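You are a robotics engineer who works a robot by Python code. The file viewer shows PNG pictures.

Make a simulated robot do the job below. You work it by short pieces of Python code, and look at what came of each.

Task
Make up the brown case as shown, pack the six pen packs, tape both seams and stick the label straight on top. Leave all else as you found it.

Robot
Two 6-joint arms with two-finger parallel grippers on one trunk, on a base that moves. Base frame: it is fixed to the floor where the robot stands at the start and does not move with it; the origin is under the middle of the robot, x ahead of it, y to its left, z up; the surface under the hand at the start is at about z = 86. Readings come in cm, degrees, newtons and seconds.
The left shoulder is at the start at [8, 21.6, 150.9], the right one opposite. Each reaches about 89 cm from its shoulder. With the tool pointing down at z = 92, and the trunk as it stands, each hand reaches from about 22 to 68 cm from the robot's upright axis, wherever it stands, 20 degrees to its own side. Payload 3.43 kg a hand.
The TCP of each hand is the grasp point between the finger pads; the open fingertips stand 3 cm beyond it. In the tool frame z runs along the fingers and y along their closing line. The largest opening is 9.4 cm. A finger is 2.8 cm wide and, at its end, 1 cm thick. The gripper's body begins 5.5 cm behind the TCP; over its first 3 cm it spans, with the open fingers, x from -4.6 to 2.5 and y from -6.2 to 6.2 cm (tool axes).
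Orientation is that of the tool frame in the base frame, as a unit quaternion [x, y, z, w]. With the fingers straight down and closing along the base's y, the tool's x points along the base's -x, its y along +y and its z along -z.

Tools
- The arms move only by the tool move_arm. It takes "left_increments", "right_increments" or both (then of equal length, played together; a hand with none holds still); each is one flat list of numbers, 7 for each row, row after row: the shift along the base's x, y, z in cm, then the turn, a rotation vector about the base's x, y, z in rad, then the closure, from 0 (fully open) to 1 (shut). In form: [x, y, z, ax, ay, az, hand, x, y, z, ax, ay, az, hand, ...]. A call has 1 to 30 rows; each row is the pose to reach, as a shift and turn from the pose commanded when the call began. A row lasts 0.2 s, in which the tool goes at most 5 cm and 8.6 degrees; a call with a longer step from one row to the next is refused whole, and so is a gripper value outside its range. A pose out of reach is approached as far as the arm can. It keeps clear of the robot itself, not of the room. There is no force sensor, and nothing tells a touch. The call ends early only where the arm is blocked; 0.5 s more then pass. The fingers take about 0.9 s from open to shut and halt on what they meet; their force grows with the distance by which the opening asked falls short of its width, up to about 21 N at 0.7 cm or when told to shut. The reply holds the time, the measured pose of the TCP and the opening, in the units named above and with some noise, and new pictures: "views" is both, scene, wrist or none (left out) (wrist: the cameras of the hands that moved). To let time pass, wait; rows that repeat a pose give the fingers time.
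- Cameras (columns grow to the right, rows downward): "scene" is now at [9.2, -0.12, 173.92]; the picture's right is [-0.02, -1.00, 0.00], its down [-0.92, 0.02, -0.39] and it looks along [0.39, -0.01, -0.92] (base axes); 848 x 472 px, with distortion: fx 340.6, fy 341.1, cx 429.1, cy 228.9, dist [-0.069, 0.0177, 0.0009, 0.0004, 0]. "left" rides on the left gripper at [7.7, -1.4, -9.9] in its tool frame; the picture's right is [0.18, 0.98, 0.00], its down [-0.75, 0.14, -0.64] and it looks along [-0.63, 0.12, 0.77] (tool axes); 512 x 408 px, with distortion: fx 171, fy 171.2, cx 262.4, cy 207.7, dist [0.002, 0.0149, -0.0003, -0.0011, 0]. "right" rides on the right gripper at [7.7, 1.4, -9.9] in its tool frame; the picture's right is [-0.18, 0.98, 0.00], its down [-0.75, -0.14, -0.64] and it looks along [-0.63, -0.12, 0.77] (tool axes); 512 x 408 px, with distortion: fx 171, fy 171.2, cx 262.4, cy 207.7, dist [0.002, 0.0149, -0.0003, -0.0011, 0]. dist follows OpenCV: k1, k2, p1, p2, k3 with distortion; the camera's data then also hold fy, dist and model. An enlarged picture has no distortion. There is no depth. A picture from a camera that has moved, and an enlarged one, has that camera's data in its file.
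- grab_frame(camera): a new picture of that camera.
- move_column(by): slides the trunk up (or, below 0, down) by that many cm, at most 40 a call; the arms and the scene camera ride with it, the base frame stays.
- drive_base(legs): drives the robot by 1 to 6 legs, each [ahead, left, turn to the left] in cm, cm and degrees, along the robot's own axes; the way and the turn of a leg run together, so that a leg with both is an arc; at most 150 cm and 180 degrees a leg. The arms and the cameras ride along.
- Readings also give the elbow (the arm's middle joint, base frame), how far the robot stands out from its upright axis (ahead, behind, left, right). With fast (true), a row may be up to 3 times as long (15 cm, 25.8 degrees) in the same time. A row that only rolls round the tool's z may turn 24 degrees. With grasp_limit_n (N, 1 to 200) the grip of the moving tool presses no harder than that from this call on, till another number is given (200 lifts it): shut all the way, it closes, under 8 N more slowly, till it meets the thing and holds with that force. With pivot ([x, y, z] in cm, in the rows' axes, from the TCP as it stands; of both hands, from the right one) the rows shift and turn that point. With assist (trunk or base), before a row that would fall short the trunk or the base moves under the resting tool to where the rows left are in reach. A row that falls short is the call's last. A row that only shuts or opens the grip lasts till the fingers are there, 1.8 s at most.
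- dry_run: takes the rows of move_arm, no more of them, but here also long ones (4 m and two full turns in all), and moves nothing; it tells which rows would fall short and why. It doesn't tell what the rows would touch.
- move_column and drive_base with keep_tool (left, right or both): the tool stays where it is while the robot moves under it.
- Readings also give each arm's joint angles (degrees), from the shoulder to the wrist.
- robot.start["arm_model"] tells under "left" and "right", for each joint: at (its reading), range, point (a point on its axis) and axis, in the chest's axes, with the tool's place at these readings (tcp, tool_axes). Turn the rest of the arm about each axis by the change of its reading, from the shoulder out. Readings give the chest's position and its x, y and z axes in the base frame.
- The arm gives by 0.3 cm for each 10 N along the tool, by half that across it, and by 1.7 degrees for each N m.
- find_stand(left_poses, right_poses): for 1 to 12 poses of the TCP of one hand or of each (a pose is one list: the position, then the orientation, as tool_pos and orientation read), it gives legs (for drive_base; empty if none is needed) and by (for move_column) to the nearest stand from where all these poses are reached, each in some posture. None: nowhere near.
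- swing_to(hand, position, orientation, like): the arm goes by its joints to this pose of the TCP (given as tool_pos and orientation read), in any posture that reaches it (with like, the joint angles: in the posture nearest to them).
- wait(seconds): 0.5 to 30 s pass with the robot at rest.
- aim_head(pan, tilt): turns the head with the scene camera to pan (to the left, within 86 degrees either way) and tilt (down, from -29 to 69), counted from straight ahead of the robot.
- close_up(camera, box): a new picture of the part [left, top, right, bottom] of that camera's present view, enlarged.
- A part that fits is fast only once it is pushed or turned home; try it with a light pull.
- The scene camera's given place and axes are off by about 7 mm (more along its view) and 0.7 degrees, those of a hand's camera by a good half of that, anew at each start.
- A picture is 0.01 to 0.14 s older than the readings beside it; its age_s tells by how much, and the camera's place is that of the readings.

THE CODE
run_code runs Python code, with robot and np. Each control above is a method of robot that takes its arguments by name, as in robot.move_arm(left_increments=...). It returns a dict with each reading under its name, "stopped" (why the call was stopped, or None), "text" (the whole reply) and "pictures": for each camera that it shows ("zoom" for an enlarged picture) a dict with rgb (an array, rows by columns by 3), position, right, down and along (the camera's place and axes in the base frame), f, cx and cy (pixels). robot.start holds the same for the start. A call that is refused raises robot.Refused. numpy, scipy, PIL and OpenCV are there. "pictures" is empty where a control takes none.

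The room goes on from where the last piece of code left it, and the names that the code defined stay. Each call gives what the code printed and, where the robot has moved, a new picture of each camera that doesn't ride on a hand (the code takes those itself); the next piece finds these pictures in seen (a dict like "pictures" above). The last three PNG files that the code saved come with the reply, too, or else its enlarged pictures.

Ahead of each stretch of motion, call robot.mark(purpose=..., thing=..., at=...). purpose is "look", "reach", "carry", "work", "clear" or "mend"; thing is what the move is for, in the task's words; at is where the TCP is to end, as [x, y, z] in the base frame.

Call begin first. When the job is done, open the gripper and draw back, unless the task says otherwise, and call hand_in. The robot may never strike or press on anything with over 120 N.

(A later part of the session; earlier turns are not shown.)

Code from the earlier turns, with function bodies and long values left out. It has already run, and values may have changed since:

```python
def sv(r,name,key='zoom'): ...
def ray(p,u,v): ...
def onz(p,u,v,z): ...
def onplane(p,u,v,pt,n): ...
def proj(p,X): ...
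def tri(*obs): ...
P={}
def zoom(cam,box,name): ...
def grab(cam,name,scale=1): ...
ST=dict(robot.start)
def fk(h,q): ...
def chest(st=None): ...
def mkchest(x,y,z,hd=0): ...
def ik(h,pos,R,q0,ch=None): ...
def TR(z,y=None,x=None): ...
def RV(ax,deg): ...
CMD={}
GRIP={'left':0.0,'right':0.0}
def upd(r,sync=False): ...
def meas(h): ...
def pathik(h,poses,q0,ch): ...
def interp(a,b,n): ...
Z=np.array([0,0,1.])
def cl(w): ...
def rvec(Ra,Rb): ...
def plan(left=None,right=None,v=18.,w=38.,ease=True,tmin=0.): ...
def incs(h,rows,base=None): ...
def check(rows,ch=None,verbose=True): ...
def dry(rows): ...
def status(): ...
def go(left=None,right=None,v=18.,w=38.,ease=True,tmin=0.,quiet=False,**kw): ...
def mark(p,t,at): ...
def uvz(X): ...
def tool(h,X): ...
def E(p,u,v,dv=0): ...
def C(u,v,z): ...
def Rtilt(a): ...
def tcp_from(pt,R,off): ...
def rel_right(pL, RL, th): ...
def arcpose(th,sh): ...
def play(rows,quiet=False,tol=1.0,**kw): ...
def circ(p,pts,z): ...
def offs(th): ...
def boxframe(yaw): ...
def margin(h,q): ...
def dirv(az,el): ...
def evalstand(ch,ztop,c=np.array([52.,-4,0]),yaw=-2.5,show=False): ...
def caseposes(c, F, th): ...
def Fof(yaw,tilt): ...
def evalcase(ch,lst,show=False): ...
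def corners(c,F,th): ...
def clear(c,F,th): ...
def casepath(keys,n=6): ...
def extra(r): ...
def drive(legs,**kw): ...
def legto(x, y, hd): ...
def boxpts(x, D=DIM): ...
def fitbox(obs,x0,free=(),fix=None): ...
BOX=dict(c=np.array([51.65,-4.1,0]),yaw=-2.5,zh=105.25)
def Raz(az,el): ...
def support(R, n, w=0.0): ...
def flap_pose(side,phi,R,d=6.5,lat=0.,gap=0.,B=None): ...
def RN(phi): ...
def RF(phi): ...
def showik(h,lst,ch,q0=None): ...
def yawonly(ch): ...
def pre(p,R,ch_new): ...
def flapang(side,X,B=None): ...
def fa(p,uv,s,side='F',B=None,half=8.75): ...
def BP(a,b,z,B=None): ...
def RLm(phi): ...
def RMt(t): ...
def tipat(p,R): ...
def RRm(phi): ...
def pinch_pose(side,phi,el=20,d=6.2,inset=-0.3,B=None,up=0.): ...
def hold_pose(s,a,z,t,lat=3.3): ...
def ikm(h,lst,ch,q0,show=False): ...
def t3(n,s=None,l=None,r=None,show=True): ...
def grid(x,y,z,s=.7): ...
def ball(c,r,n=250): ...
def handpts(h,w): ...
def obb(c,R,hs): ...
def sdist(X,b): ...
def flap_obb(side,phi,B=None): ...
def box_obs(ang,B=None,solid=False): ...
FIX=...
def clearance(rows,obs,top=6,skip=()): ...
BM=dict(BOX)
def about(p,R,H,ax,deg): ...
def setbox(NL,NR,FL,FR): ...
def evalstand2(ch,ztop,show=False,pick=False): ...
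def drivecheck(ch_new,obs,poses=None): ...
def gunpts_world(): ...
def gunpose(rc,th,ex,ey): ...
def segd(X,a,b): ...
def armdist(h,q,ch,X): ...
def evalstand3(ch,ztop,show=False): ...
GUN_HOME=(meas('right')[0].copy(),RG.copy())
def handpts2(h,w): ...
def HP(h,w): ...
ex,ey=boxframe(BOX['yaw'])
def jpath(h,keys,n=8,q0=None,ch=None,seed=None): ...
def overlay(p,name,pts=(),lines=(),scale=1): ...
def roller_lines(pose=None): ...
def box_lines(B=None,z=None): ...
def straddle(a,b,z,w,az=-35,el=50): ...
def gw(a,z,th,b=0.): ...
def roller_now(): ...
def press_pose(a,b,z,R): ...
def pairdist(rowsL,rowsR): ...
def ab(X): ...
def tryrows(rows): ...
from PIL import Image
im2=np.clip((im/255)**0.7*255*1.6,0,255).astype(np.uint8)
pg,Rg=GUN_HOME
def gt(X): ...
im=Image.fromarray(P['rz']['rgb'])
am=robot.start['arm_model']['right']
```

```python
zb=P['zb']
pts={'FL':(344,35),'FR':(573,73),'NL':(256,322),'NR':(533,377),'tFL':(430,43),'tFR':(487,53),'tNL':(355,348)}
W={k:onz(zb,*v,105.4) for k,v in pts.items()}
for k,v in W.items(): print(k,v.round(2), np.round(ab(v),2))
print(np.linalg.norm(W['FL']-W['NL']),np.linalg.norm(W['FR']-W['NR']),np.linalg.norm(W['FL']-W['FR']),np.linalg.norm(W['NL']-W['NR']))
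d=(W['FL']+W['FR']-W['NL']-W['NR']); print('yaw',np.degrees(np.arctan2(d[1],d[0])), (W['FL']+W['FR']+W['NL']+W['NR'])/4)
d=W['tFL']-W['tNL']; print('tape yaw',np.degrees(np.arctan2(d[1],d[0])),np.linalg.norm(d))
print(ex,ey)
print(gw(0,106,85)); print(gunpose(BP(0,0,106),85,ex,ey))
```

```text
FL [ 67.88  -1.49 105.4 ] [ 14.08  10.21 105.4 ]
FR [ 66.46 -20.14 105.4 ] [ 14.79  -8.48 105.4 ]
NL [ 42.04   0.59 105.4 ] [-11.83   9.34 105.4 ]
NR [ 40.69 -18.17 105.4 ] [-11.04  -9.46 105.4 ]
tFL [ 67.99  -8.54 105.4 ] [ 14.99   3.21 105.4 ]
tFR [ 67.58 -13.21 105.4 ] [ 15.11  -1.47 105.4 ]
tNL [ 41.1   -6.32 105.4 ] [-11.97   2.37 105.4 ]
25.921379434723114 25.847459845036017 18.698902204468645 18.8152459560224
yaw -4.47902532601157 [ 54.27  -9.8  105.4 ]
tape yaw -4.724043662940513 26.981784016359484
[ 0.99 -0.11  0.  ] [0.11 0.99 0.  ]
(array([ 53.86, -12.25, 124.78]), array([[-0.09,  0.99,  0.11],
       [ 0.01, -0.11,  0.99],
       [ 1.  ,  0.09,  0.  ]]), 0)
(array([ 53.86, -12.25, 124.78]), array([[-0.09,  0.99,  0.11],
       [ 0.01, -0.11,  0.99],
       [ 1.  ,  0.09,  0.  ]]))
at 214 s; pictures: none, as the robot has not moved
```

```python
BOX['c']=np.array([54.27,-9.8,0.]); BOX['yaw']=-4.5
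BM['c']=BOX['c'].copy(); BM['yaw']=-4.5
ex,ey=boxframe(-4.5)[:2]
print(ex,ey, gw(0,106,85)[0])
from scipy.spatial.transform import Rotation as Rot
def dry_abs(h,poses):
    p0,R0=CMD[h][0],CMD[h][1]
    inc=[]
    for p_,R_ in poses:
        inc+=list(np.array(p_)-p0)+list(Rot.from_matrix(R_@R0.T).as_rotvec())+[float(GRIP[h])]
    r=robot.dry_run(**{h+'_increments':[float(x) for x in inc]})
    return r['text']
ch0=chest()
print(ch0)
def topresent(p_,R_,chn):
    # pose in world as seen from stand chn -> same relative pose at present stand
    c0,A0=ch0; c1,A1=chn
    return c0+A0@(A1.T@(np.array(p_)-c1)), A0@A1.T@R_
key=[(14.3,101,84),(14.3,106,84),(12.6,106.4,80),(6,106.4,60),(0,106.4,42),(-6,106.4,24),(-12.6,106.4,5),(-14.1,104.5,3),(-14.1,100,3),(-14.3,100,25),(-14.3,100,52)]
res=[]
for x in (-12,-10,-8,-6,-4):
  for y in (-20,-16,-12):
    for hd in (0,10,20,30):
      for z in (150,143,136,129):
        chn=mkchest(x,y,z,hd); q=np.array([0,10,0,60,88,-85,100.]); ok=True; Q=[]
        for a,zz,th in key:
            p_,R_=gw(a,zz,th)[:2]
            o=ik('right',p_,R_,q,chn); q=o[0]
            if o[1]>0.05: ok=False;break
            Q.append(q)
        if ok:
            Q=np.array(Q); res.append((x,y,hd,z,Q[:,3].min().round(),Q[:,3].max().round(),Q[:,1].min().round(),Q[8,0].round(),Q[:,5].min().round(),Q[:,6].min().round(),Q[:,6].max().round()))
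for r_ in res:
    if r_[4]>30: print(*r_)
```

```text
[ 1.   -0.08  0.  ] [0.08 1.   0.  ] [ 55.48 -11.98 124.78]
(array([ -0.48, -13.25, 150.46]), array([[ 0.99, -0.17, -0.  ],
       [ 0.17,  0.99, -0.  ],
       [ 0.  , -0.  ,  1.  ]]))
-12 -20 20 136 35.0 137.0 -27.0 -4.0 -82.0 15.0 102.0
-12 -20 20 129 45.0 146.0 -24.0 -4.0 -83.0 30.0 110.0
-12 -20 30 143 41.0 130.0 -33.0 11.0 -85.0 -2.0 97.0
-12 -20 30 136 53.0 141.0 -33.0 11.0 -85.0 11.0 107.0
-12 -16 20 136 36.0 138.0 -29.0 8.0 -86.0 13.0 102.0
-12 -16 30 143 41.0 130.0 -34.0 26.0 -88.0 -3.0 97.0
-12 -16 30 136 53.0 141.0 -35.0 26.0 -88.0 10.0 107.0
-12 -12 20 136 35.0 138.0 -30.0 21.0 -89.0 12.0 101.0
-12 -12 30 143 38.0 130.0 -34.0 42.0 -98.0 -2.0 97.0
-12 -12 30 136 51.0 141.0 -34.0 42.0 -98.0 10.0 106.0
-10 -20 10 129 35.0 143.0 -21.0 -19.0 -81.0 32.0 107.0
-10 -20 20 143 34.0 128.0 -30.0 -7.0 -82.0 -1.0 96.0
-10 -20 20 136 48.0 139.0 -30.0 -7.0 -82.0 13.0 105.0
-10 -20 30 150 33.0 121.0 -34.0 8.0 -84.0 -17.0 89.0
-10 -20 30 143 52.0 133.0 -36.0 8.0 -85.0 -4.0 101.0
-10 -20 30 136 61.0 143.0 -37.0 8.0 -85.0 9.0 110.0
-10 -16 10 129 37.0 145.0 -23.0 -8.0 -84.0 29.0 107.0
-10 -16 20 143 35.0 129.0 -32.0 6.0 -86.0 -2.0 96.0
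-10 -16 20 136 49.0 140.0 -32.0 6.0 -86.0 11.0 106.0
-10 -16 30 150 33.0 122.0 -35.0 26.0 -88.0 -16.0 89.0
-10 -16 30 143 51.0 133.0 -38.0 26.0 -88.0 -4.0 100.0
-10 -16 30 136 61.0 143.0 -38.0 26.0 -88.0 7.0 110.0
-10 -12 10 129 37.0 146.0 -25.0 4.0 -87.0 27.0 107.0
-10 -12 20 143 34.0 129.0 -33.0 21.0 -89.0 -2.0 96.0
-10 -12 20 136 48.0 141.0 -33.0 21.0 -89.0 10.0 105.0
-10 -12 30 143 50.0 133.0 -37.0 44.0 -99.0 -4.0 100.0
-10 -12 30 136 60.0 143.0 -38.0 44.0 -99.0 8.0 110.0
-8 -20 10 136 39.0 136.0 -26.0 -21.0 -80.0 16.0 103.0
-8 -20 10 129 48.0 146.0 -24.0 -21.0 -81.0 32.0 111.0
-8 -20 20 143 47.0 131.0 -33.0 -10.0 -82.0 -3.0 99.0
-8 -20 20 136 58.0 141.0 -33.0 -10.0 -82.0 12.0 109.0
-8 -20 30 150 46.0 123.0 -37.0 5.0 -84.0 -19.0 92.0
-8 -20 30 143 60.0 135.0 -39.0 5.0 -85.0 -6.0 103.0
-8 -20 30 136 69.0 145.0 -40.0 5.0 -85.0 7.0 113.0
-8 -16 10 136 41.0 138.0 -29.0 -10.0 -84.0 13.0 103.0
-8 -16 20 143 48.0 132.0 -36.0 4.0 -86.0 -3.0 99.0
-8 -16 20 136 58.0 142.0 -36.0 4.0 -86.0 9.0 109.0
-8 -16 30 150 46.0 124.0 -38.0 25.0 -88.0 -17.0 92.0
-8 -16 30 143 60.0 135.0 -41.0 25.0 -88.0 -6.0 103.0
-8 -16 30 136 69.0 145.0 -42.0 25.0 -88.0 5.0 113.0
-8 -12 10 136 41.0 139.0 -31.0 3.0 -87.0 12.0 103.0
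-8 -12 20 143 47.0 132.0 -37.0 21.0 -89.0 -4.0 99.0
-8 -12 20 136 58.0 143.0 -37.0 21.0 -89.0 8.0 109.0
-8 -12 30 150 44.0 123.0 -38.0 46.0 -102.0 -17.0 92.0
-8 -12 30 143 59.0 135.0 -41.0 46.0 -102.0 -6.0 103.0
-8 -12 30 136 67.0 145.0 -41.0 46.0 -102.0 6.0 113.0
-6 -20 0 129 36.0 143.0 -20.0 -33.0 -80.0 34.0 108.0
-6 -20 10 143 38.0 128.0 -29.0 -25.0 -80.0 -1.0 97.0
-6 -20 10 136 51.0 138.0 -29.0 -25.0 -80.0 15.0 107.0
-6 -20 20 150 41.0 122.0 -34.0 -15.0 -82.0 -19.0 91.0
-6 -20 20 143 56.0 133.0 -36.0 -15.0 -82.0 -5.0 102.0
-6 -20 20 136 65.0 143.0 -36.0 -15.0 -82.0 10.0 112.0
-6 -20 30 150 55.0 125.0 -40.0 -0.0 -84.0 -22.0 95.0
-6 -20 30 143 67.0 137.0 -43.0 -0.0 -85.0 -9.0 106.0
-6 -16 0 129 39.0 145.0 -23.0 -23.0 -83.0 30.0 108.0
-6 -16 10 143 40.0 130.0 -32.0 -13.0 -83.0 -2.0 97.0
-6 -16 10 136 52.0 140.0 -32.0 -13.0 -84.0 12.0 107.0
-6 -16 20 150 42.0 123.0 -36.0 1.0 -86.0 -17.0 91.0
-6 -16 20 143 57.0 134.0 -39.0 1.0 -86.0 -6.0 102.0
-6 -16 20 136 66.0 144.0 -39.0 1.0 -86.0 7.0 112.0
-6 -16 30 150 55.0 126.0 -41.0 24.0 -88.0 -19.0 95.0
-6 -16 30 143 67.0 138.0 -45.0 24.0 -89.0 -9.0 106.0
-6 -12 0 129 40.0 147.0 -25.0 -12.0 -86.0 28.0 108.0
-6 -12 10 143 40.0 130.0 -34.0 2.0 -87.0 -2.0 97.0
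-6 -12 10 136 52.0 141.0 -34.0 2.0 -87.0 10.0 107.0
-6 -12 20 150 41.0 123.0 -37.0 21.0 -89.0 -17.0 91.0
-6 -12 20 143 56.0 134.0 -40.0 21.0 -89.0 -6.0 102.0
-6 -12 20 136 65.0 144.0 -40.0 21.0 -89.0 6.0 112.0
-6 -12 30 150 53.0 125.0 -41.0 50.0 -105.0 -19.0 94.0
-6 -12 30 143 66.0 137.0 -44.0 50.0 -106.0 -8.0 105.0
-4 -20 0 136 41.0 136.0 -25.0 -36.0 -79.0 17.0 103.0
-4 -20 0 129 49.0 145.0 -22.0 -36.0 -80.0 34.0 112.0
-4 -20 10 143 50.0 130.0 -32.0 -29.0 -80.0 -3.0 100.0
-4 -20 10 136 60.0 140.0 -32.0 -29.0 -80.0 14.0 110.0
-4 -20 20 150 51.0 124.0 -36.0 -20.0 -82.0 -23.0 94.0
-4 -20 20 143 64.0 135.0 -39.0 -20.0 -82.0 -8.0 105.0
-4 -20 20 136 72.0 145.0 -39.0 -20.0 -83.0 9.0 115.0
-4 -20 30 150 63.0 127.0 -42.0 -8.0 -84.0 -26.0 97.0
-4 -20 30 143 74.0 139.0 -45.0 -8.0 -85.0 -13.0 108.0
-4 -16 0 136 43.0 138.0 -28.0 -26.0 -82.0 14.0 104.0
-4 -16 10 150 32.0 121.0 -33.0 -16.0 -83.0 -17.0 89.0
-4 -16 10 143 51.0 132.0 -35.0 -16.0 -83.0 -4.0 100.0
-4 -16 10 136 61.0 142.0 -36.0 -16.0 -84.0 10.0 110.0
-4 -16 20 150 52.0 125.0 -39.0 -2.0 -86.0 -20.0 94.0
-4 -16 20 143 65.0 136.0 -42.0 -2.0 -86.0 -8.0 105.0
-4 -16 20 136 73.0 147.0 -43.0 -2.0 -86.0 5.0 115.0
-4 -16 30 150 62.0 127.0 -44.0 22.0 -89.0 -22.0 97.0
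-4 -16 30 143 74.0 140.0 -48.0 22.0 -89.0 -11.0 108.0
-4 -12 0 136 44.0 139.0 -31.0 -13.0 -86.0 12.0 104.0
-4 -12 10 150 32.0 121.0 -35.0 0.0 -87.0 -16.0 89.0
-4 -12 10 143 51.0 133.0 -37.0 0.0 -87.0 -4.0 100.0
-4 -12 10 136 61.0 143.0 -38.0 0.0 -87.0 8.0 110.0
-4 -12 20 150 51.0 125.0 -40.0 21.0 -90.0 -18.0 94.0
-4 -12 20 143 64.0 137.0 -43.0 21.0 -90.0 -8.0 105.0
-4 -12 20 136 72.0 147.0 -44.0 21.0 -90.0 3.0 114.0
-4 -12 30 150 61.0 127.0 -43.0 56.0 -110.0 -22.0 97.0
-4 -12 30 143 72.0 139.0 -47.0 56.0 -111.0 -11.0 108.0
at 214 s; pictures: none, as the robot has not moved
```

```python
def dry_abs2(posesR,posesL=None):
    kw={}
    for h,poses in (('right',posesR),('left',posesL)):
        if poses is None: continue
        p0,R0=CMD[h][0],CMD[h][1]; inc=[]
        for p_,R_ in poses:
            inc+=list(np.array(p_)-p0)+list(Rot.from_matrix(R_@R0.T).as_rotvec())+[float(GRIP[h])]
        kw[h+'_increments']=[float(x) for x in inc]
    return robot.dry_run(**kw)['text']
Lp=(np.array(CMD['left'][0])+[1.5,0,0],CMD['left'][1])
for st in ((-6,-20,150.4,20),(-8,-20,143,20),(-7,-22,150.4,22),(-6,-20,150.4,25)):
    chn=mkchest(*st)
    ks=[(-8,115,70),(5,115,75),(17,113,78),(16,101,84)]+key
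    pr=[topresent(*gw(*k)[:2],chn) for k in ks]
    pl=[topresent(*Lp,chn)]*len(pr)
    print(st,dry_abs2(pr,pl))
    for back in (2,4,6,8):
        ks=[(-8,115,70),(-12,106,20),(-14.1,100,3),(-14.1-back,100,3)]
        pr=[topresent(*gw(*k)[:2],chn) for k in ks]; pl=[topresent(*Lp,chn)]*len(pr)
        print('   back',back,dry_abs2(pr,pl)[:130])
```

```text
(-6, -20, 150.4, 20) every row is in reach
   back 2 every row is in reach
   back 4 every row is in reach
   back 6 every row is in reach
   back 8 right hand would fall short: row 4 (row 4: the arm would meet the robot's body; short by 1.3 cm and 0.0 degrees; no clear posture 
(-8, -20, 143, 20) every row is in reach
   back 2 every row is in reach
   back 4 every row is in reach
   back 6 every row is in reach
   back 8 every row is in reach
(-7, -22, 150.4, 22) every row is in reach
   back 2 every row is in reach
   back 4 every row is in reach
   back 6 every row is in reach
   back 8 every row is in reach
(-6, -20, 150.4, 25) every row is in reach
   back 2 every row is in reach
   back 4 every row is in reach
   back 6 every row is in reach
   back 8 right hand would fall short: row 4 (row 4: the arm would meet the robot's body; short by 1.5 cm and 0.0 degrees; no clear posture
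at 214 s; pictures: scene
```

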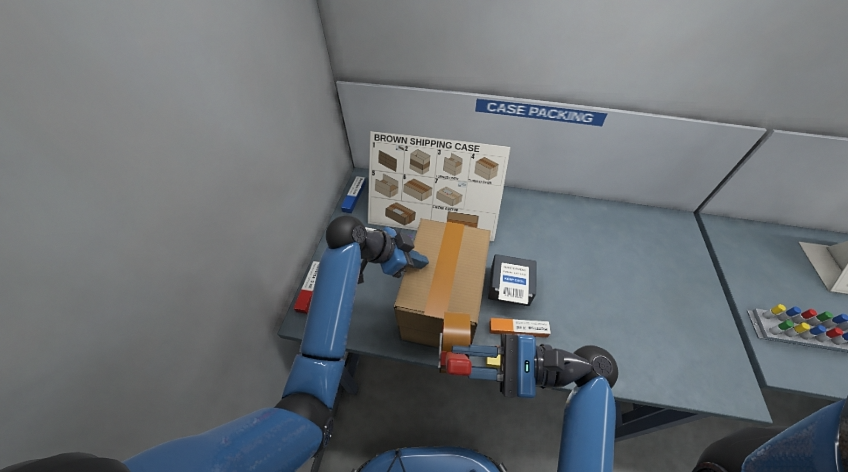

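```python
leg=legto(-7.4,-21.75,22); print(leg)
mark('mend','tape on the bottom seam',pre(CMD['right'][0],CMD['right'][1],mkchest(-7,-22,150.4,22))[0] if False else [22.3,-18.2,117.2])
r=robot.drive_base(legs=[[float(x) for x in leg]],keep_tool='left')
upd(r,True); status(); print(r['stopped'], ST['robot x, y, heading'])
print(roller_now())
r=robot.aim_head(pan=-10,tilt=50); upd(r)
sa=grab('scene','s_now',2); ll=grab('left','l_now',2)
```

```text
[-9.0, -6.29, 12.14]
left [ 52.99  -2.9  108.48] err [0. 0. 0.] rot [0. 0. 0.] w 0.01 q [-14.0, 34.3, 0.0, 65.3, 37.4, -84.5, -68.8]
right [ 21.86 -18.1  117.25] err [0. 0. 0.] rot [0. 0. 0.] w 2.17 q [18.9, -25.9, 0.0, 124.4, 91.7, -102.3, 76.3]
t 217.3 chest [-7.52, -21.88, 150.41] stopped None
None [-7.88, -21.84, 21.5]
[-28.27  -7.45  98.92]
at 218 s; pictures: scene, s_now.png, l_now.png
```

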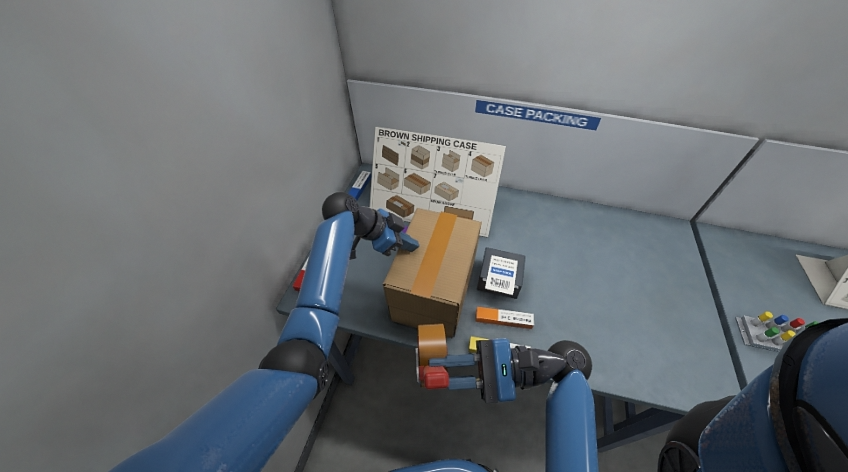

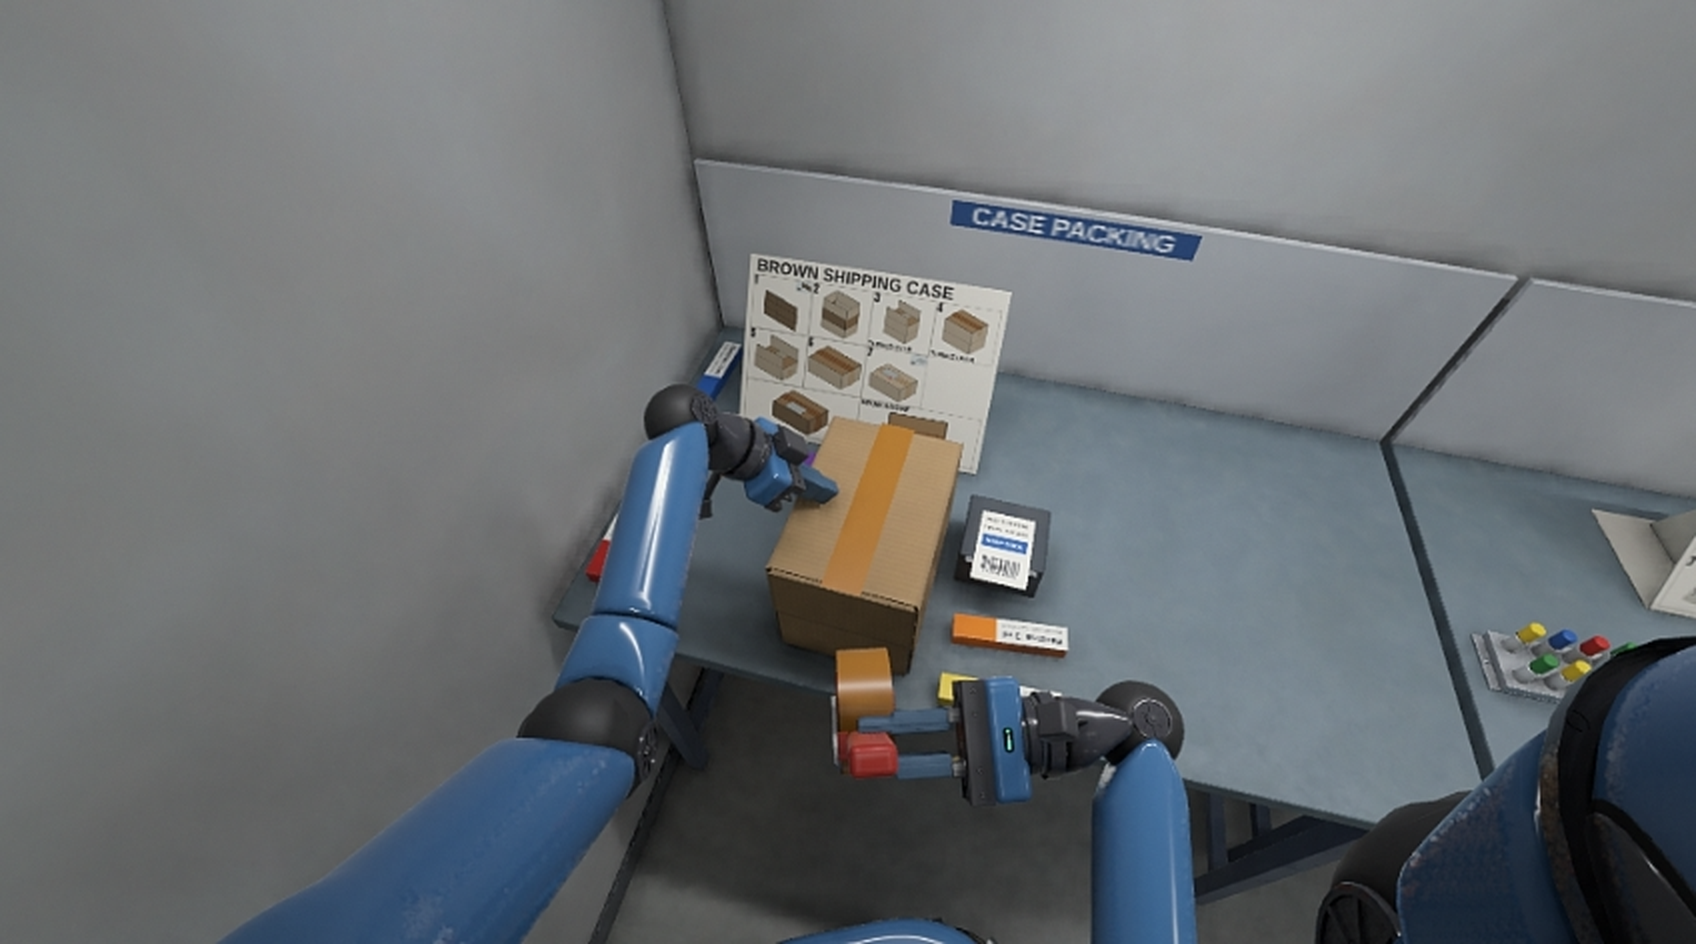

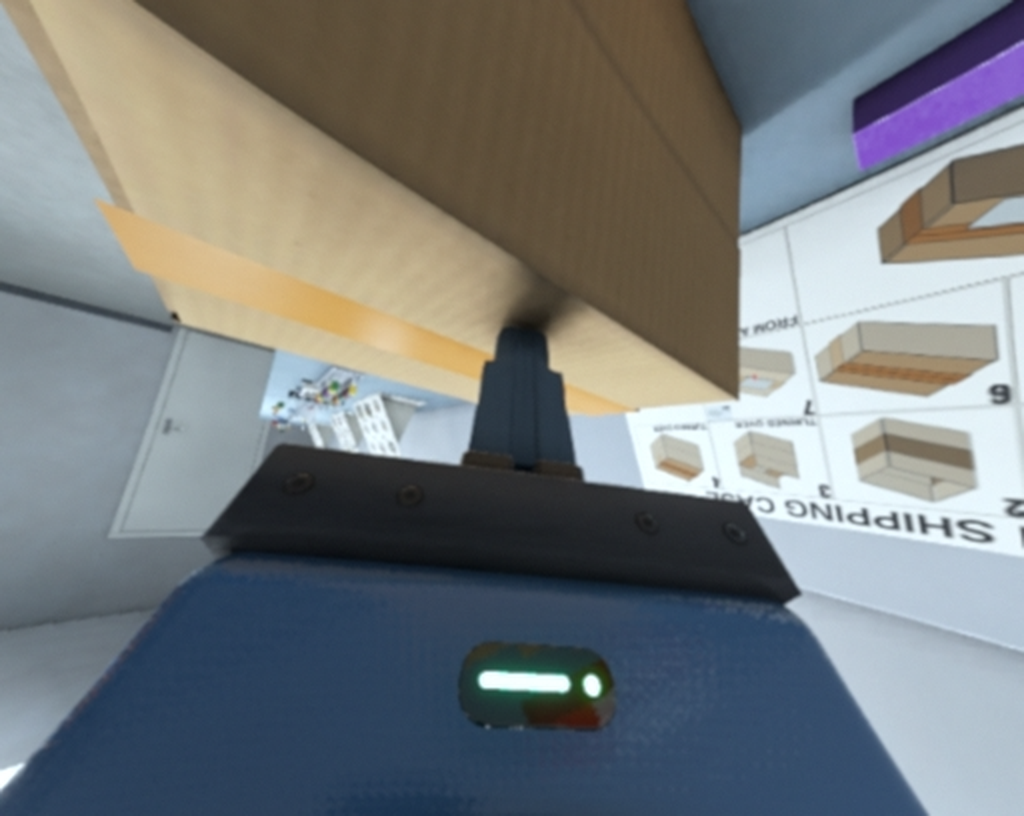

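```python
zb=zoom('scene',[372,200,497,342],'zb')
z1=zoom('scene',[380,278,465,335],'z_nw')
```

```text
at 218 s; pictures: zb.png, z_nw.png
```

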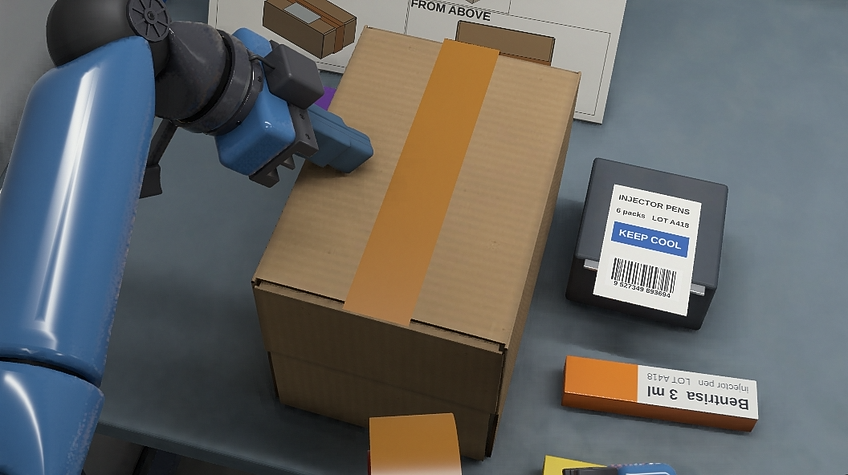

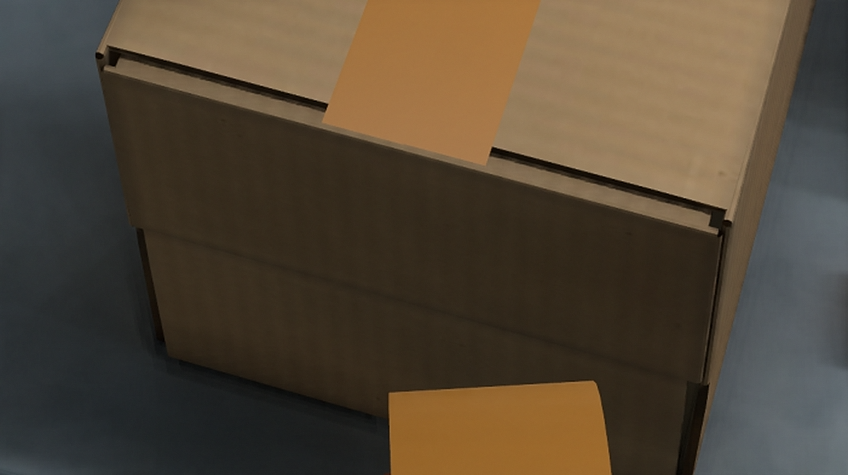

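```python
zb=P['zb']
pts={'FL':(365,27),'FR':(580,72),'NL':(253,278),'NR':(507,344),'tFL':(445,39),'tFR':(499,49),'tNL':(343,307),'tNR':(408,325)}
W={k:onz(zb,*v,105.4) for k,v in pts.items()}
for k,v in W.items(): print(k,v.round(2), np.round(ab(v),2))
d=(W['tFL']+W['tFR']-W['tNL']-W['tNR']); print('yaw',np.degrees(np.arctan2(d[1],d[0])), (W['FL']+W['FR']+W['NL']+W['NR'])/4,(W['tFL']+W['tFR']+W['tNL']+W['tNR'])/4)
# left camera: tape near-left corner, near-right, far-left
pl=P['l_now']
for n,uv in (('tNL',(97,201)),('tNR',(134,268)),('tFL',(640,410)),('FL',(737,398))):
    print(n,[np.round(ab(onz(pl,uv[0]/2,uv[1]/2,z)),2) for z in (105.4,)])
print(CMD['left'][0],meas('left')[0], ab(meas('left')[0]+3*meas('left')[1][:,2]))
```

```text
FL [ 67.98  -1.84 105.4 ] [ 13.04   9.01 105.4 ]
FR [ 66.65 -20.35 105.4 ] [ 13.17  -9.54 105.4 ]
NL [ 42.34   0.35 105.4 ] [-12.69   9.18 105.4 ]
NR [ 40.92 -18.16 105.4 ] [-12.66  -9.38 105.4 ]
tFL [ 68.01  -8.78 105.4 ] [ 13.61   2.1  105.4 ]
tFR [ 67.81 -13.42 105.4 ] [ 13.79  -2.55 105.4 ]
tNL [ 41.39  -6.5  105.4 ] [-13.1    2.28 105.4 ]
tNR [ 40.95 -11.24 105.4 ] [-13.17  -2.48 105.4 ]
yaw -4.771185337194283 [ 54.47 -10.   105.4 ] [ 54.54  -9.98 105.4 ]
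tNL [array([-13.09,   2.79, 105.4 ])]
tNR [array([-13.15,  -1.56, 105.4 ])]
tFL [array([ 12.32,   2.89, 105.4 ])]
FL [array([ 11.53,   9.47, 105.4 ])]
[ 52.99  -2.9  108.48] [ 53.05  -2.85 108.74] [ -0.71   5.21 106.45]
at 218 s; pictures: none, as the robot has not moved
```

```python
BOX['c']=np.array([54.5,-9.8,0.]); BOX['yaw']=-4.6; BM['c']=BOX['c'].copy(); BM['yaw']=-4.6
ex,ey=boxframe(-4.6)[:2]
CMD['right']=meas('right')[:2]
rn=roller_now(); print(rn)
p0,R0=CMD['right']
def gwy(a,z,th,b,dy):
    Ry=RV(Z,dy); p_,R_=gunpose(BP(a,b,z),th,Ry@ex,Ry@ey); return (p_,R_,0)
wps=[gwy(-25,106,69,-6,16),gwy(-17,111,70,-3,8),gw(-6,112,72),gw(8,111.5,76),gw(15.5,110,80),gw(17,106,83),gw(16.2,100.6,85)]
rows=plan(right=wps,v=20,w=35)
check(rows); dry(rows)
obs=dict(FIX); obs['box']=obb(BP(0,0,95.7),np.c_[ex,ey,Z],np.array([13.35,9.35,9.7]))
print(clearance(rows,obs,top=6))
print(type(rows), {k:len(v) for k,v in rows.items()})
print(pairdist([(CMD['left'][0],CMD['left'][1],1.0)]*len(rows['right']),rows['right']))
```

```text
[-28.5   -7.37  98.74]
right rows 19 err 1.14 maxstep 24.4 
  min [  10.  -25.    0.   12.   81. -101.   65.] max [ 18.  58.   0. 133.  93. -77. 109.] end [ 17.  58.   0.  12.  93. -80.  65.]
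right hand would fall short: row 18, 19, 20 (row 18: the arm is stretched; short by 1.7 cm and 1.0 degrees; the last pose is in reach with the trunk moved by -5.0 cm; with assist the robot looks for a place from which the rows are in reach)
  clear ('right', 'roller', 'box') (1.6, 18)
  clear ('right', 'roll', 'box') (4.6, 18)
  clear ('right', 'roll', 'poster') (8.9, 18)
  clear ('right', 'body', 'box') (9.5, 18)
  clear ('right', 'roller', 'printer') (11.1, 18)
  clear ('right', 'roller', 'poster') (12.0, 18)
{('right', 'finger', 'table'): (31.8, 18), ('right', 'finger', 'printer'): (25.1, 18), ('right', 'finger', 'wall'): (44.2, 8), ('right', 'finger', 'back'): (32.5, 16), ('right', 'finger', 'poster'): (19.1, 18), ('right', 'finger', 'box'): (12.8, 18), ('right', 'body', 'table'): (28.3, 0), ('right', 'body', 'printer'): (21.4, 18), ('right', 'body', 'wall'): (52.4, 8), ('right', 'body', 'back'): (28.9, 16), ('right', 'body', 'poster'): (15.6, 18), ('right', 'body', 'box'): (9.5, 18), ('right', 'cam', 'table'): (35.8, 0), ('right', 'cam', 'printer'): (29.3, 18), ('right', 'cam', 'wall'): (55.7, 8), ('right', 'cam', 'back'): (31.4, 18), ('right', 'cam', 'poster'): (22.0, 18), ('right', 'cam', 'box'): (17.9, 18), ('right', 'wrist', 'table'): (27.1, 0), ('right', 'wrist', 'printer'): (21.1, 18), ('right', 'wrist', 'wall'): (57.7, 8), ('right', 'wrist', 'back'): (29.8, 16), ('right', 'wrist', 'poster'): (18.1, 18), ('right', 'wrist', 'box'): (12.3, 18), ('right', 'handle', 'table'): (31.2, 18), ('right', 'handle', 'printer'): (26.2, 18), ('right', 'handle', 'wall'): (43.1, 8), ('right', 'handle', 'back'): (32.7, 16), ('right', 'handle', 'poster'): (18.9, 18), ('right', 'handle', 'box'): (12.2, 18), ('right', 'roll', 'table'): (20.4, 18), ('right', 'roll', 'printer'): (16.7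, 18), ('right', 'roll', 'wall'): (42.3, 8), ('right', 'roll', 'back'): (25.1, 16), ('right', 'roll', 'poster'): (8.9, 18), ('right', 'roll', 'box'): (4.6, 18), ('right', 'roller', 'table'): (13.7, 18), ('right', 'roller', 'printer'): (11.1, 18), ('right', 'roller', 'wall'): (42.4, 8), ('right', 'roller', 'back'): (33.8, 16), ('right', 'roller', 'poster'): (12.0, 18), ('right', 'roller', 'box'): (1.6, 18)}
<class 'dict'> {'right': 19}
  between hands (2.7, 8, 'roller')
2.7
at 218 s; pictures: scene
```

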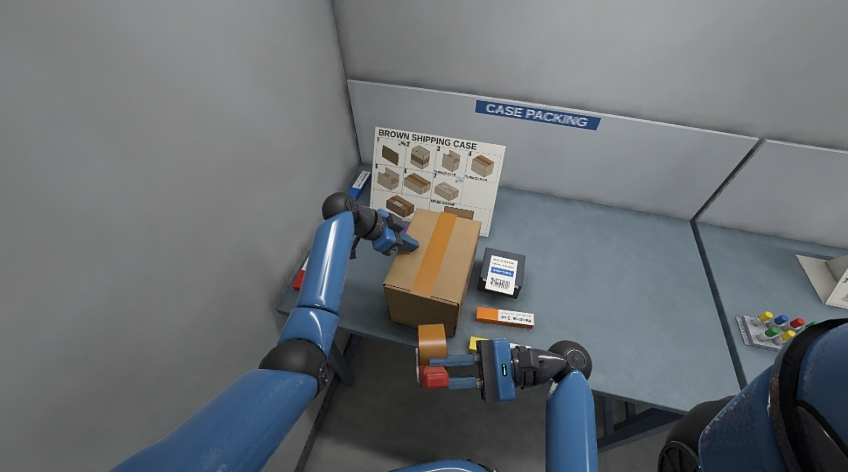

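```python
r=robot.move_column(by=-7,keep_tool='both'); upd(r,True); status()
print(meas('left')[0])
rows=plan(right=wps,v=20,w=35)
check(rows); dry(rows)
ll=grab('left','l_now',2)
```

```text
left [ 53.13  -2.75 108.61] err [0. 0. 0.] rot [0. 0. 0.] w 0.01 q [-13.9, 36.1, 0.0, 74.5, 37.3, -93.4, -62.2]
right [ 21.92 -17.96 117.12] err [0. 0. 0.] rot [0. 0. 0.] w 2.17 q [18.9, -24.1, 0.0, 135.7, 94.6, -101.6, 89.7]
t 220.0 chest [-7.44, -21.74, 143.7] stopped None
[ 53.13  -2.75 108.61]
right rows 19 err 0.0 maxstep 12.6 
  min [  11.  -23.    0.   36.   78. -101.   83.] max [ 18.  52.   0. 142.  94. -79. 121.] end [ 17.  52.   0.  36.  90. -81.  83.]
every row is in reach
at 220 s; pictures: scene, l_now.png
```

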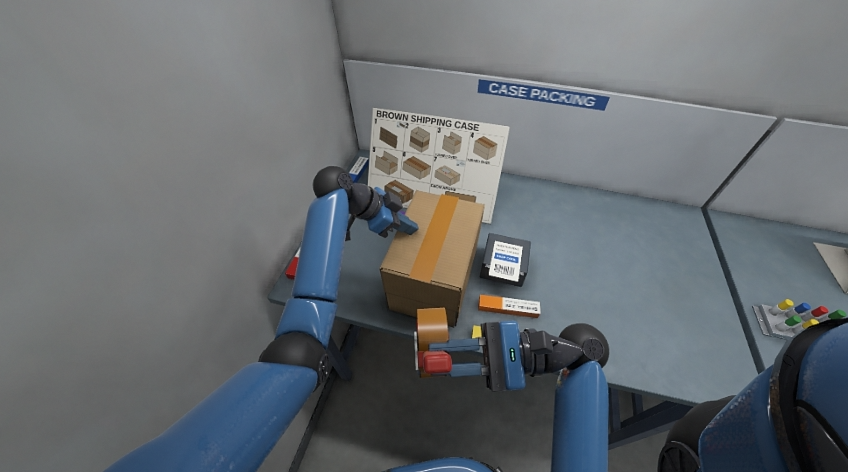

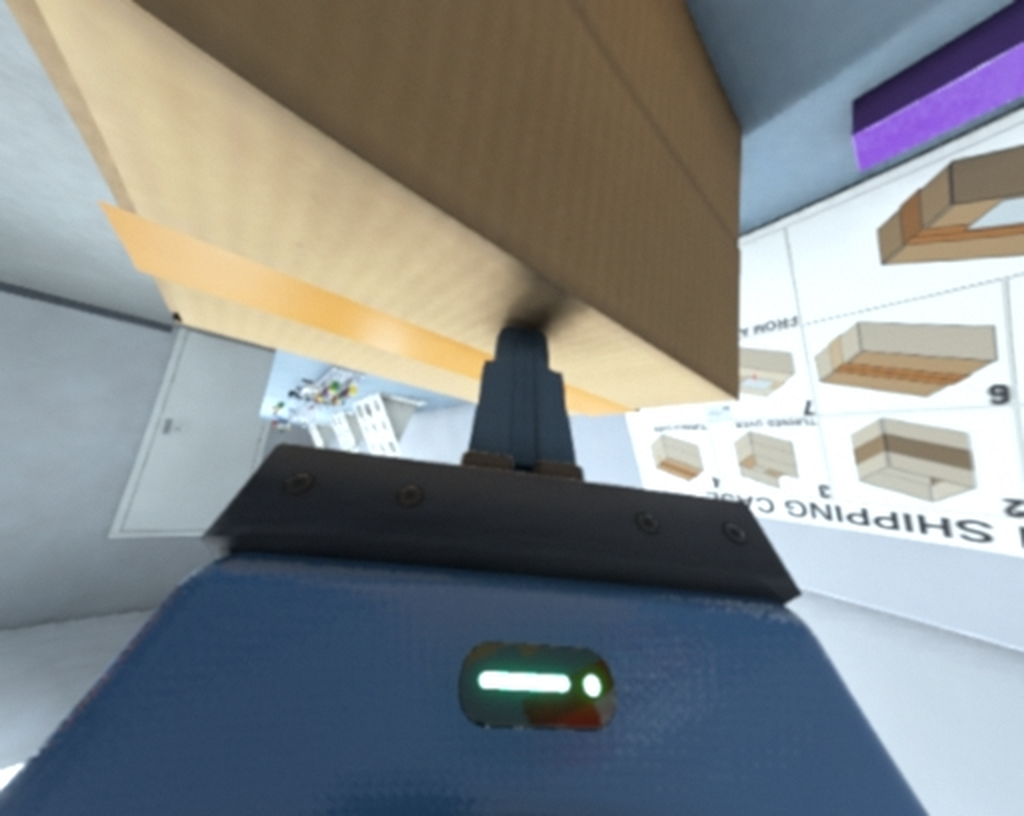

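```python
wps=[gwy(-25,105,68,-6,16),gwy(-17,110,68,-4,8),gw(-6,111,70,-2),gw(8,110.5,76,-1),gw(15.5,109.5,80),gw(17,106,83),gw(16.2,100.6,85)]
rows=plan(right=wps,v=20,w=35)
check(rows); dry(rows); clearance(rows,obs,top=3)
pairdist([(CMD['left'][0],CMD['left'][1],1.0)]*len(rows['right']),rows['right'])
mark('mend','tape on the bottom seam',wps[-1][0])
play(rows)
print(roller_now())
sa=grab('scene','s_now',2); ll=grab('left','l_now',2)
zb=zoom('scene',[370,150,510,325],'zb')
```

```text
right rows 18 err 0.0 maxstep 13.7 
  min [  13.  -23.    0.   36.   81. -100.   83.] max [ 18.  52.   0. 142.  94. -81. 117.] end [ 17.  52.   0.  36.  90. -81.  83.]
every row is in reach
  clear ('right', 'roller', 'box') (1.6, 17)
  clear ('right', 'roll', 'box') (4.6, 17)
  clear ('right', 'roll', 'poster') (8.9, 17)
  between hands (3.8, 9, 'roller')
left [ 53.13  -2.74 108.6 ] err [ 0.    0.01 -0.01] rot [0. 0. 0.] w 0.01 q [-13.9, 36.1, 0.0, 74.6, 37.3, -93.4, -62.2]
right [ 71.72 -13.43 119.53] err [-0.13 -0.15  0.15] rot [ 0.2  0.1 -0.1] w 2.17 q [17.3, 51.3, 0.0, 37.4, 90.4, -80.8, 83.7]
t 224.6 chest [-7.41, -21.74, 143.7] stopped None
[ 16.06  -0.09 100.76]
at 225 s; pictures: scene, s_now.png, l_now.png, zb.png
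```

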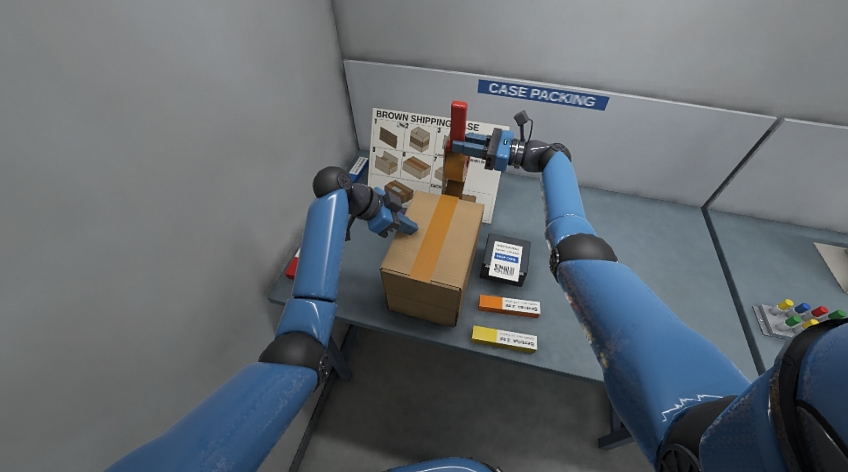

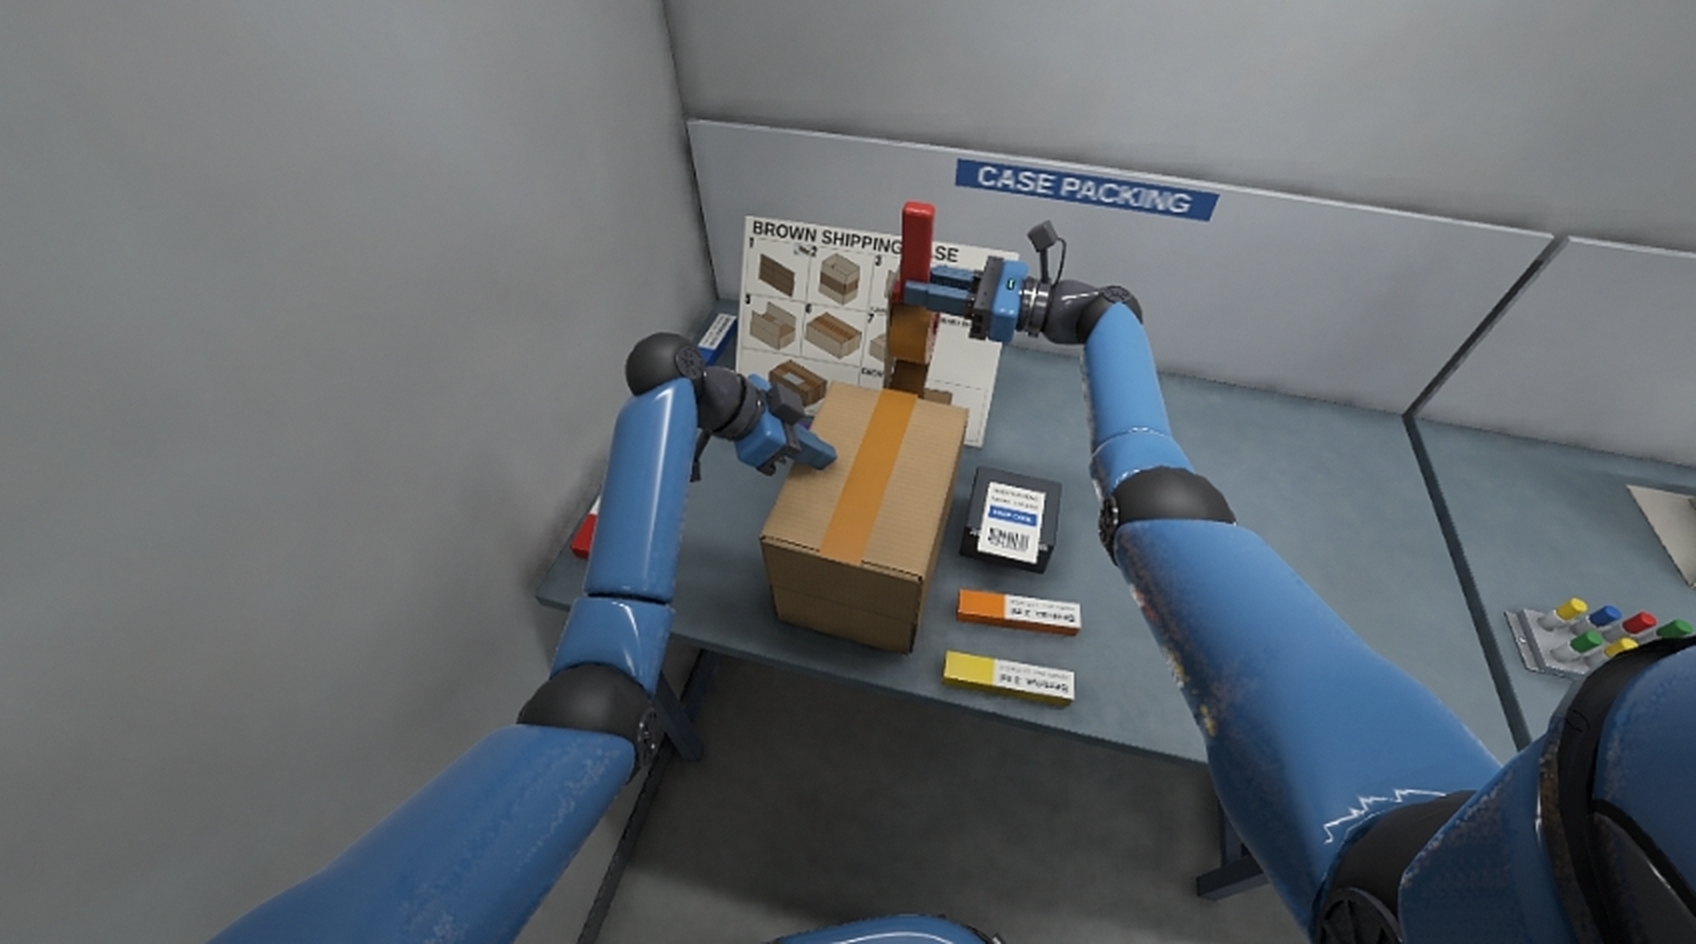

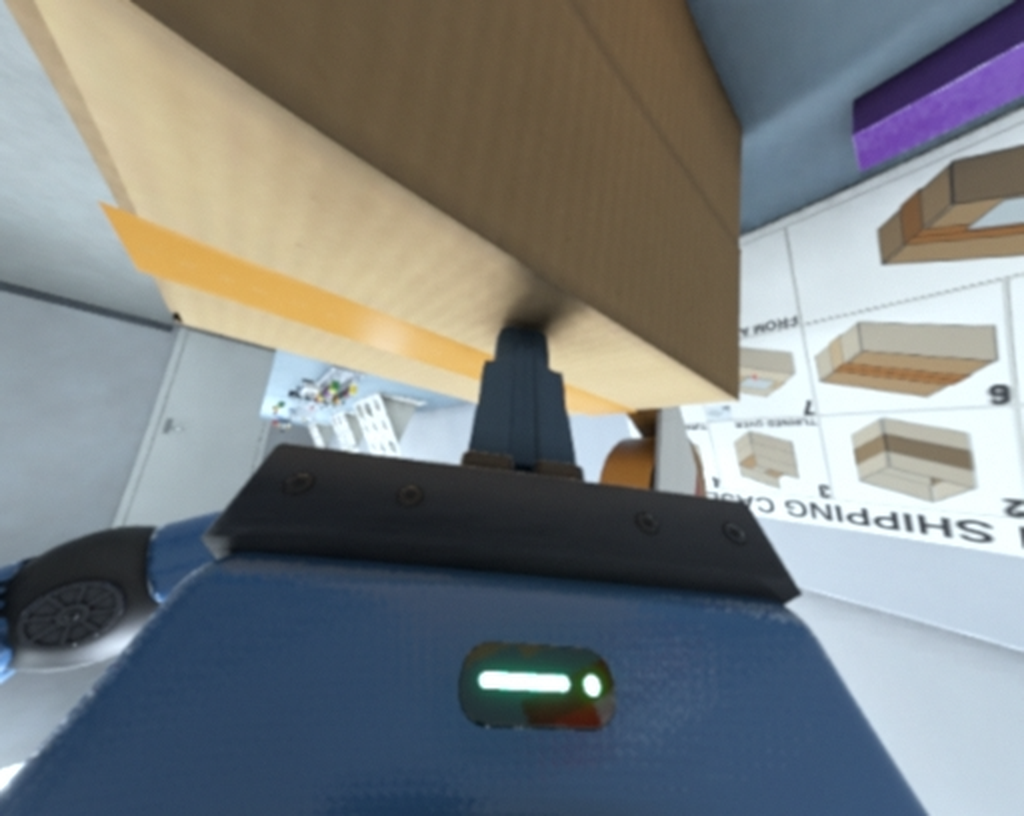

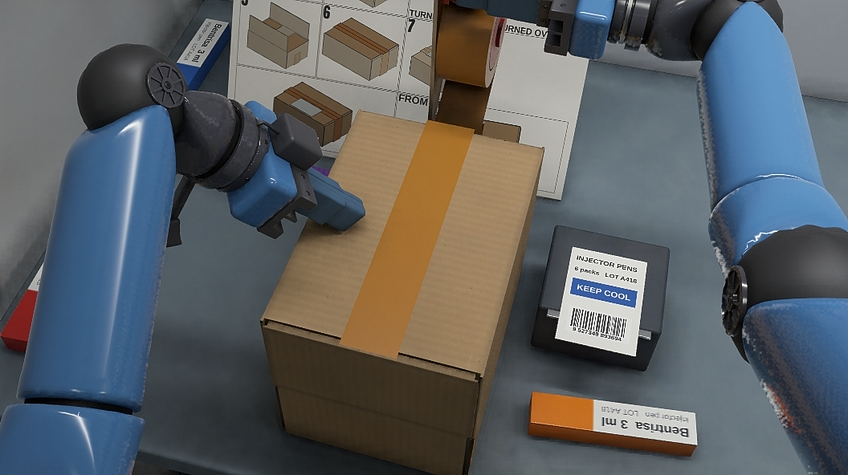

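```python
zt=106.25
wps=[gw(14.9,100.5,87),gw(14.2,100.5,88)+(0.5,),gw(14.2,104.8,88),gw(14.05,105.55,87),gw(13.7,106.0,86),gw(13.1,zt,84),gw(10,zt,77),gw(5,zt,60),gw(0,zt,43),gw(-5,zt,26),gw(-9.5,zt,11)]
Lp=(CMD['left'][0]+np.array([0,0,-0.15]),CMD['left'][1],0)
rows=plan(left=[Lp],right=wps,v=7,w=24)
check(rows); dry(rows)
pairdist(rows['left'],rows['right'])
clearance({'right':rows['right']},obs,top=5)
print(len(rows['right']))
```

```text
left rows 42 err 0.0 maxstep 0.3 
  min [-14.  36.   0.  74.  37. -93. -62.] max [-14.  36.   0.  74.  37. -93. -62.] end [-14.  36.   0.  74.  37. -93. -62.]
right rows 42 err 0.0 maxstep 5.8 
  min [ -4. -25.   0.  38.  80. -81.  26.] max [ 17.  51.   0. 128.  90. -60. 101.] end [ -4. -25.   0. 128.  83. -60.  26.]
every row is in reach
  between hands (1.0, 27, 'roller')
  clear ('right', 'roller', 'box') (-0.4, 6)
  clear ('right', 'roll', 'box') (3.3, 3)
  clear ('right', 'body', 'box') (8.6, 35)
  clear ('right', 'roll', 'poster') (9.1, 0)
  clear ('right', 'roller', 'printer') (11.0, 3)
42
at 225 s; pictures: scene
```

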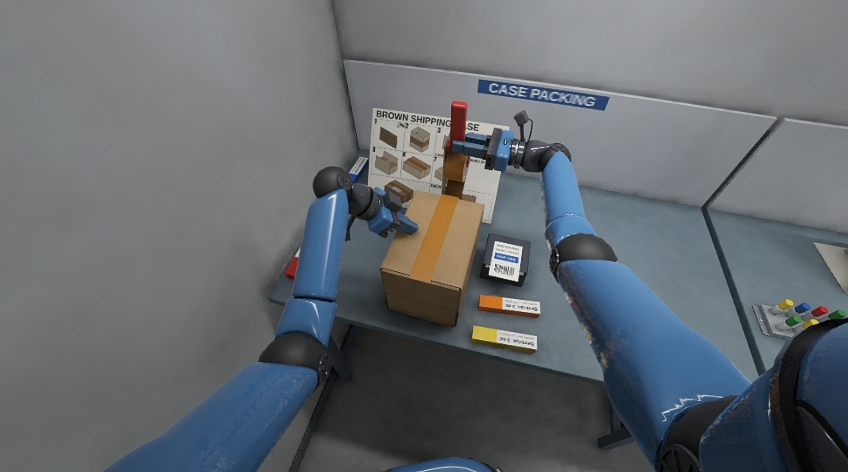

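```python
mark('work','tape on the bottom seam',gw(-9.5,zt,11)[0])
rows=plan(left=[Lp],right=wps[:6]+[gw(11.5,zt,81)],v=7,w=24); play(rows); print(roller_now())
ll=grab('left','l_a',2)
rows=plan(right=[gw(8,zt,70,-0.15),gw(4,zt,56,-0.25),gw(0,zt,43,-0.25),gw(-5,zt,26,-0.2),gw(-9.5,zt,11,0)],v=9,w=28); print(len(rows['right']))
play(rows); print(roller_now())
ll=grab('left','l_now',2)
zb=zoom('scene',[360,180,520,380],'zb')
```

```text
left [ 52.9   -3.05 108.53] err [-0.23 -0.3   0.07] rot [-0.  -0.  -0.3] w 0.01 q [-13.9, 35.9, 0.0, 74.7, 37.3, -93.2, -62.3]
right [ 65.55 -13.05 125.64] err [-0.31 -0.25  0.56] rot [ 0.2 -0.3  0. ] w 2.17 q [16.3, 38.5, 0.0, 72.4, 86.7, -80.6, 101.9]
t 227.6 chest [-7.57, -21.88, 143.57] stopped None
[ 11.3   -0.19 106.82]
25
left [ 52.9   -3.05 108.54] err [-0.23 -0.3   0.08] rot [-0.  -0.1 -0.1] w 0.01 q [-13.9, 36.0, 0.0, 74.7, 37.3, -93.2, -62.2]
right [ 27.   -10.03 112.86] err [-0.25 -0.34  0.11] rot [ 0.1 -1.  -0.2] w 2.17 q [-3.9, -25.6, 0.0, 128.6, 82.6, -60.4, 24.9]
t 233.0 chest [-7.56, -21.87, 143.57] stopped None
[ -9.6   -0.4  106.68]
at 233 s; pictures: scene, l_a.png, l_now.png, zb.png
```

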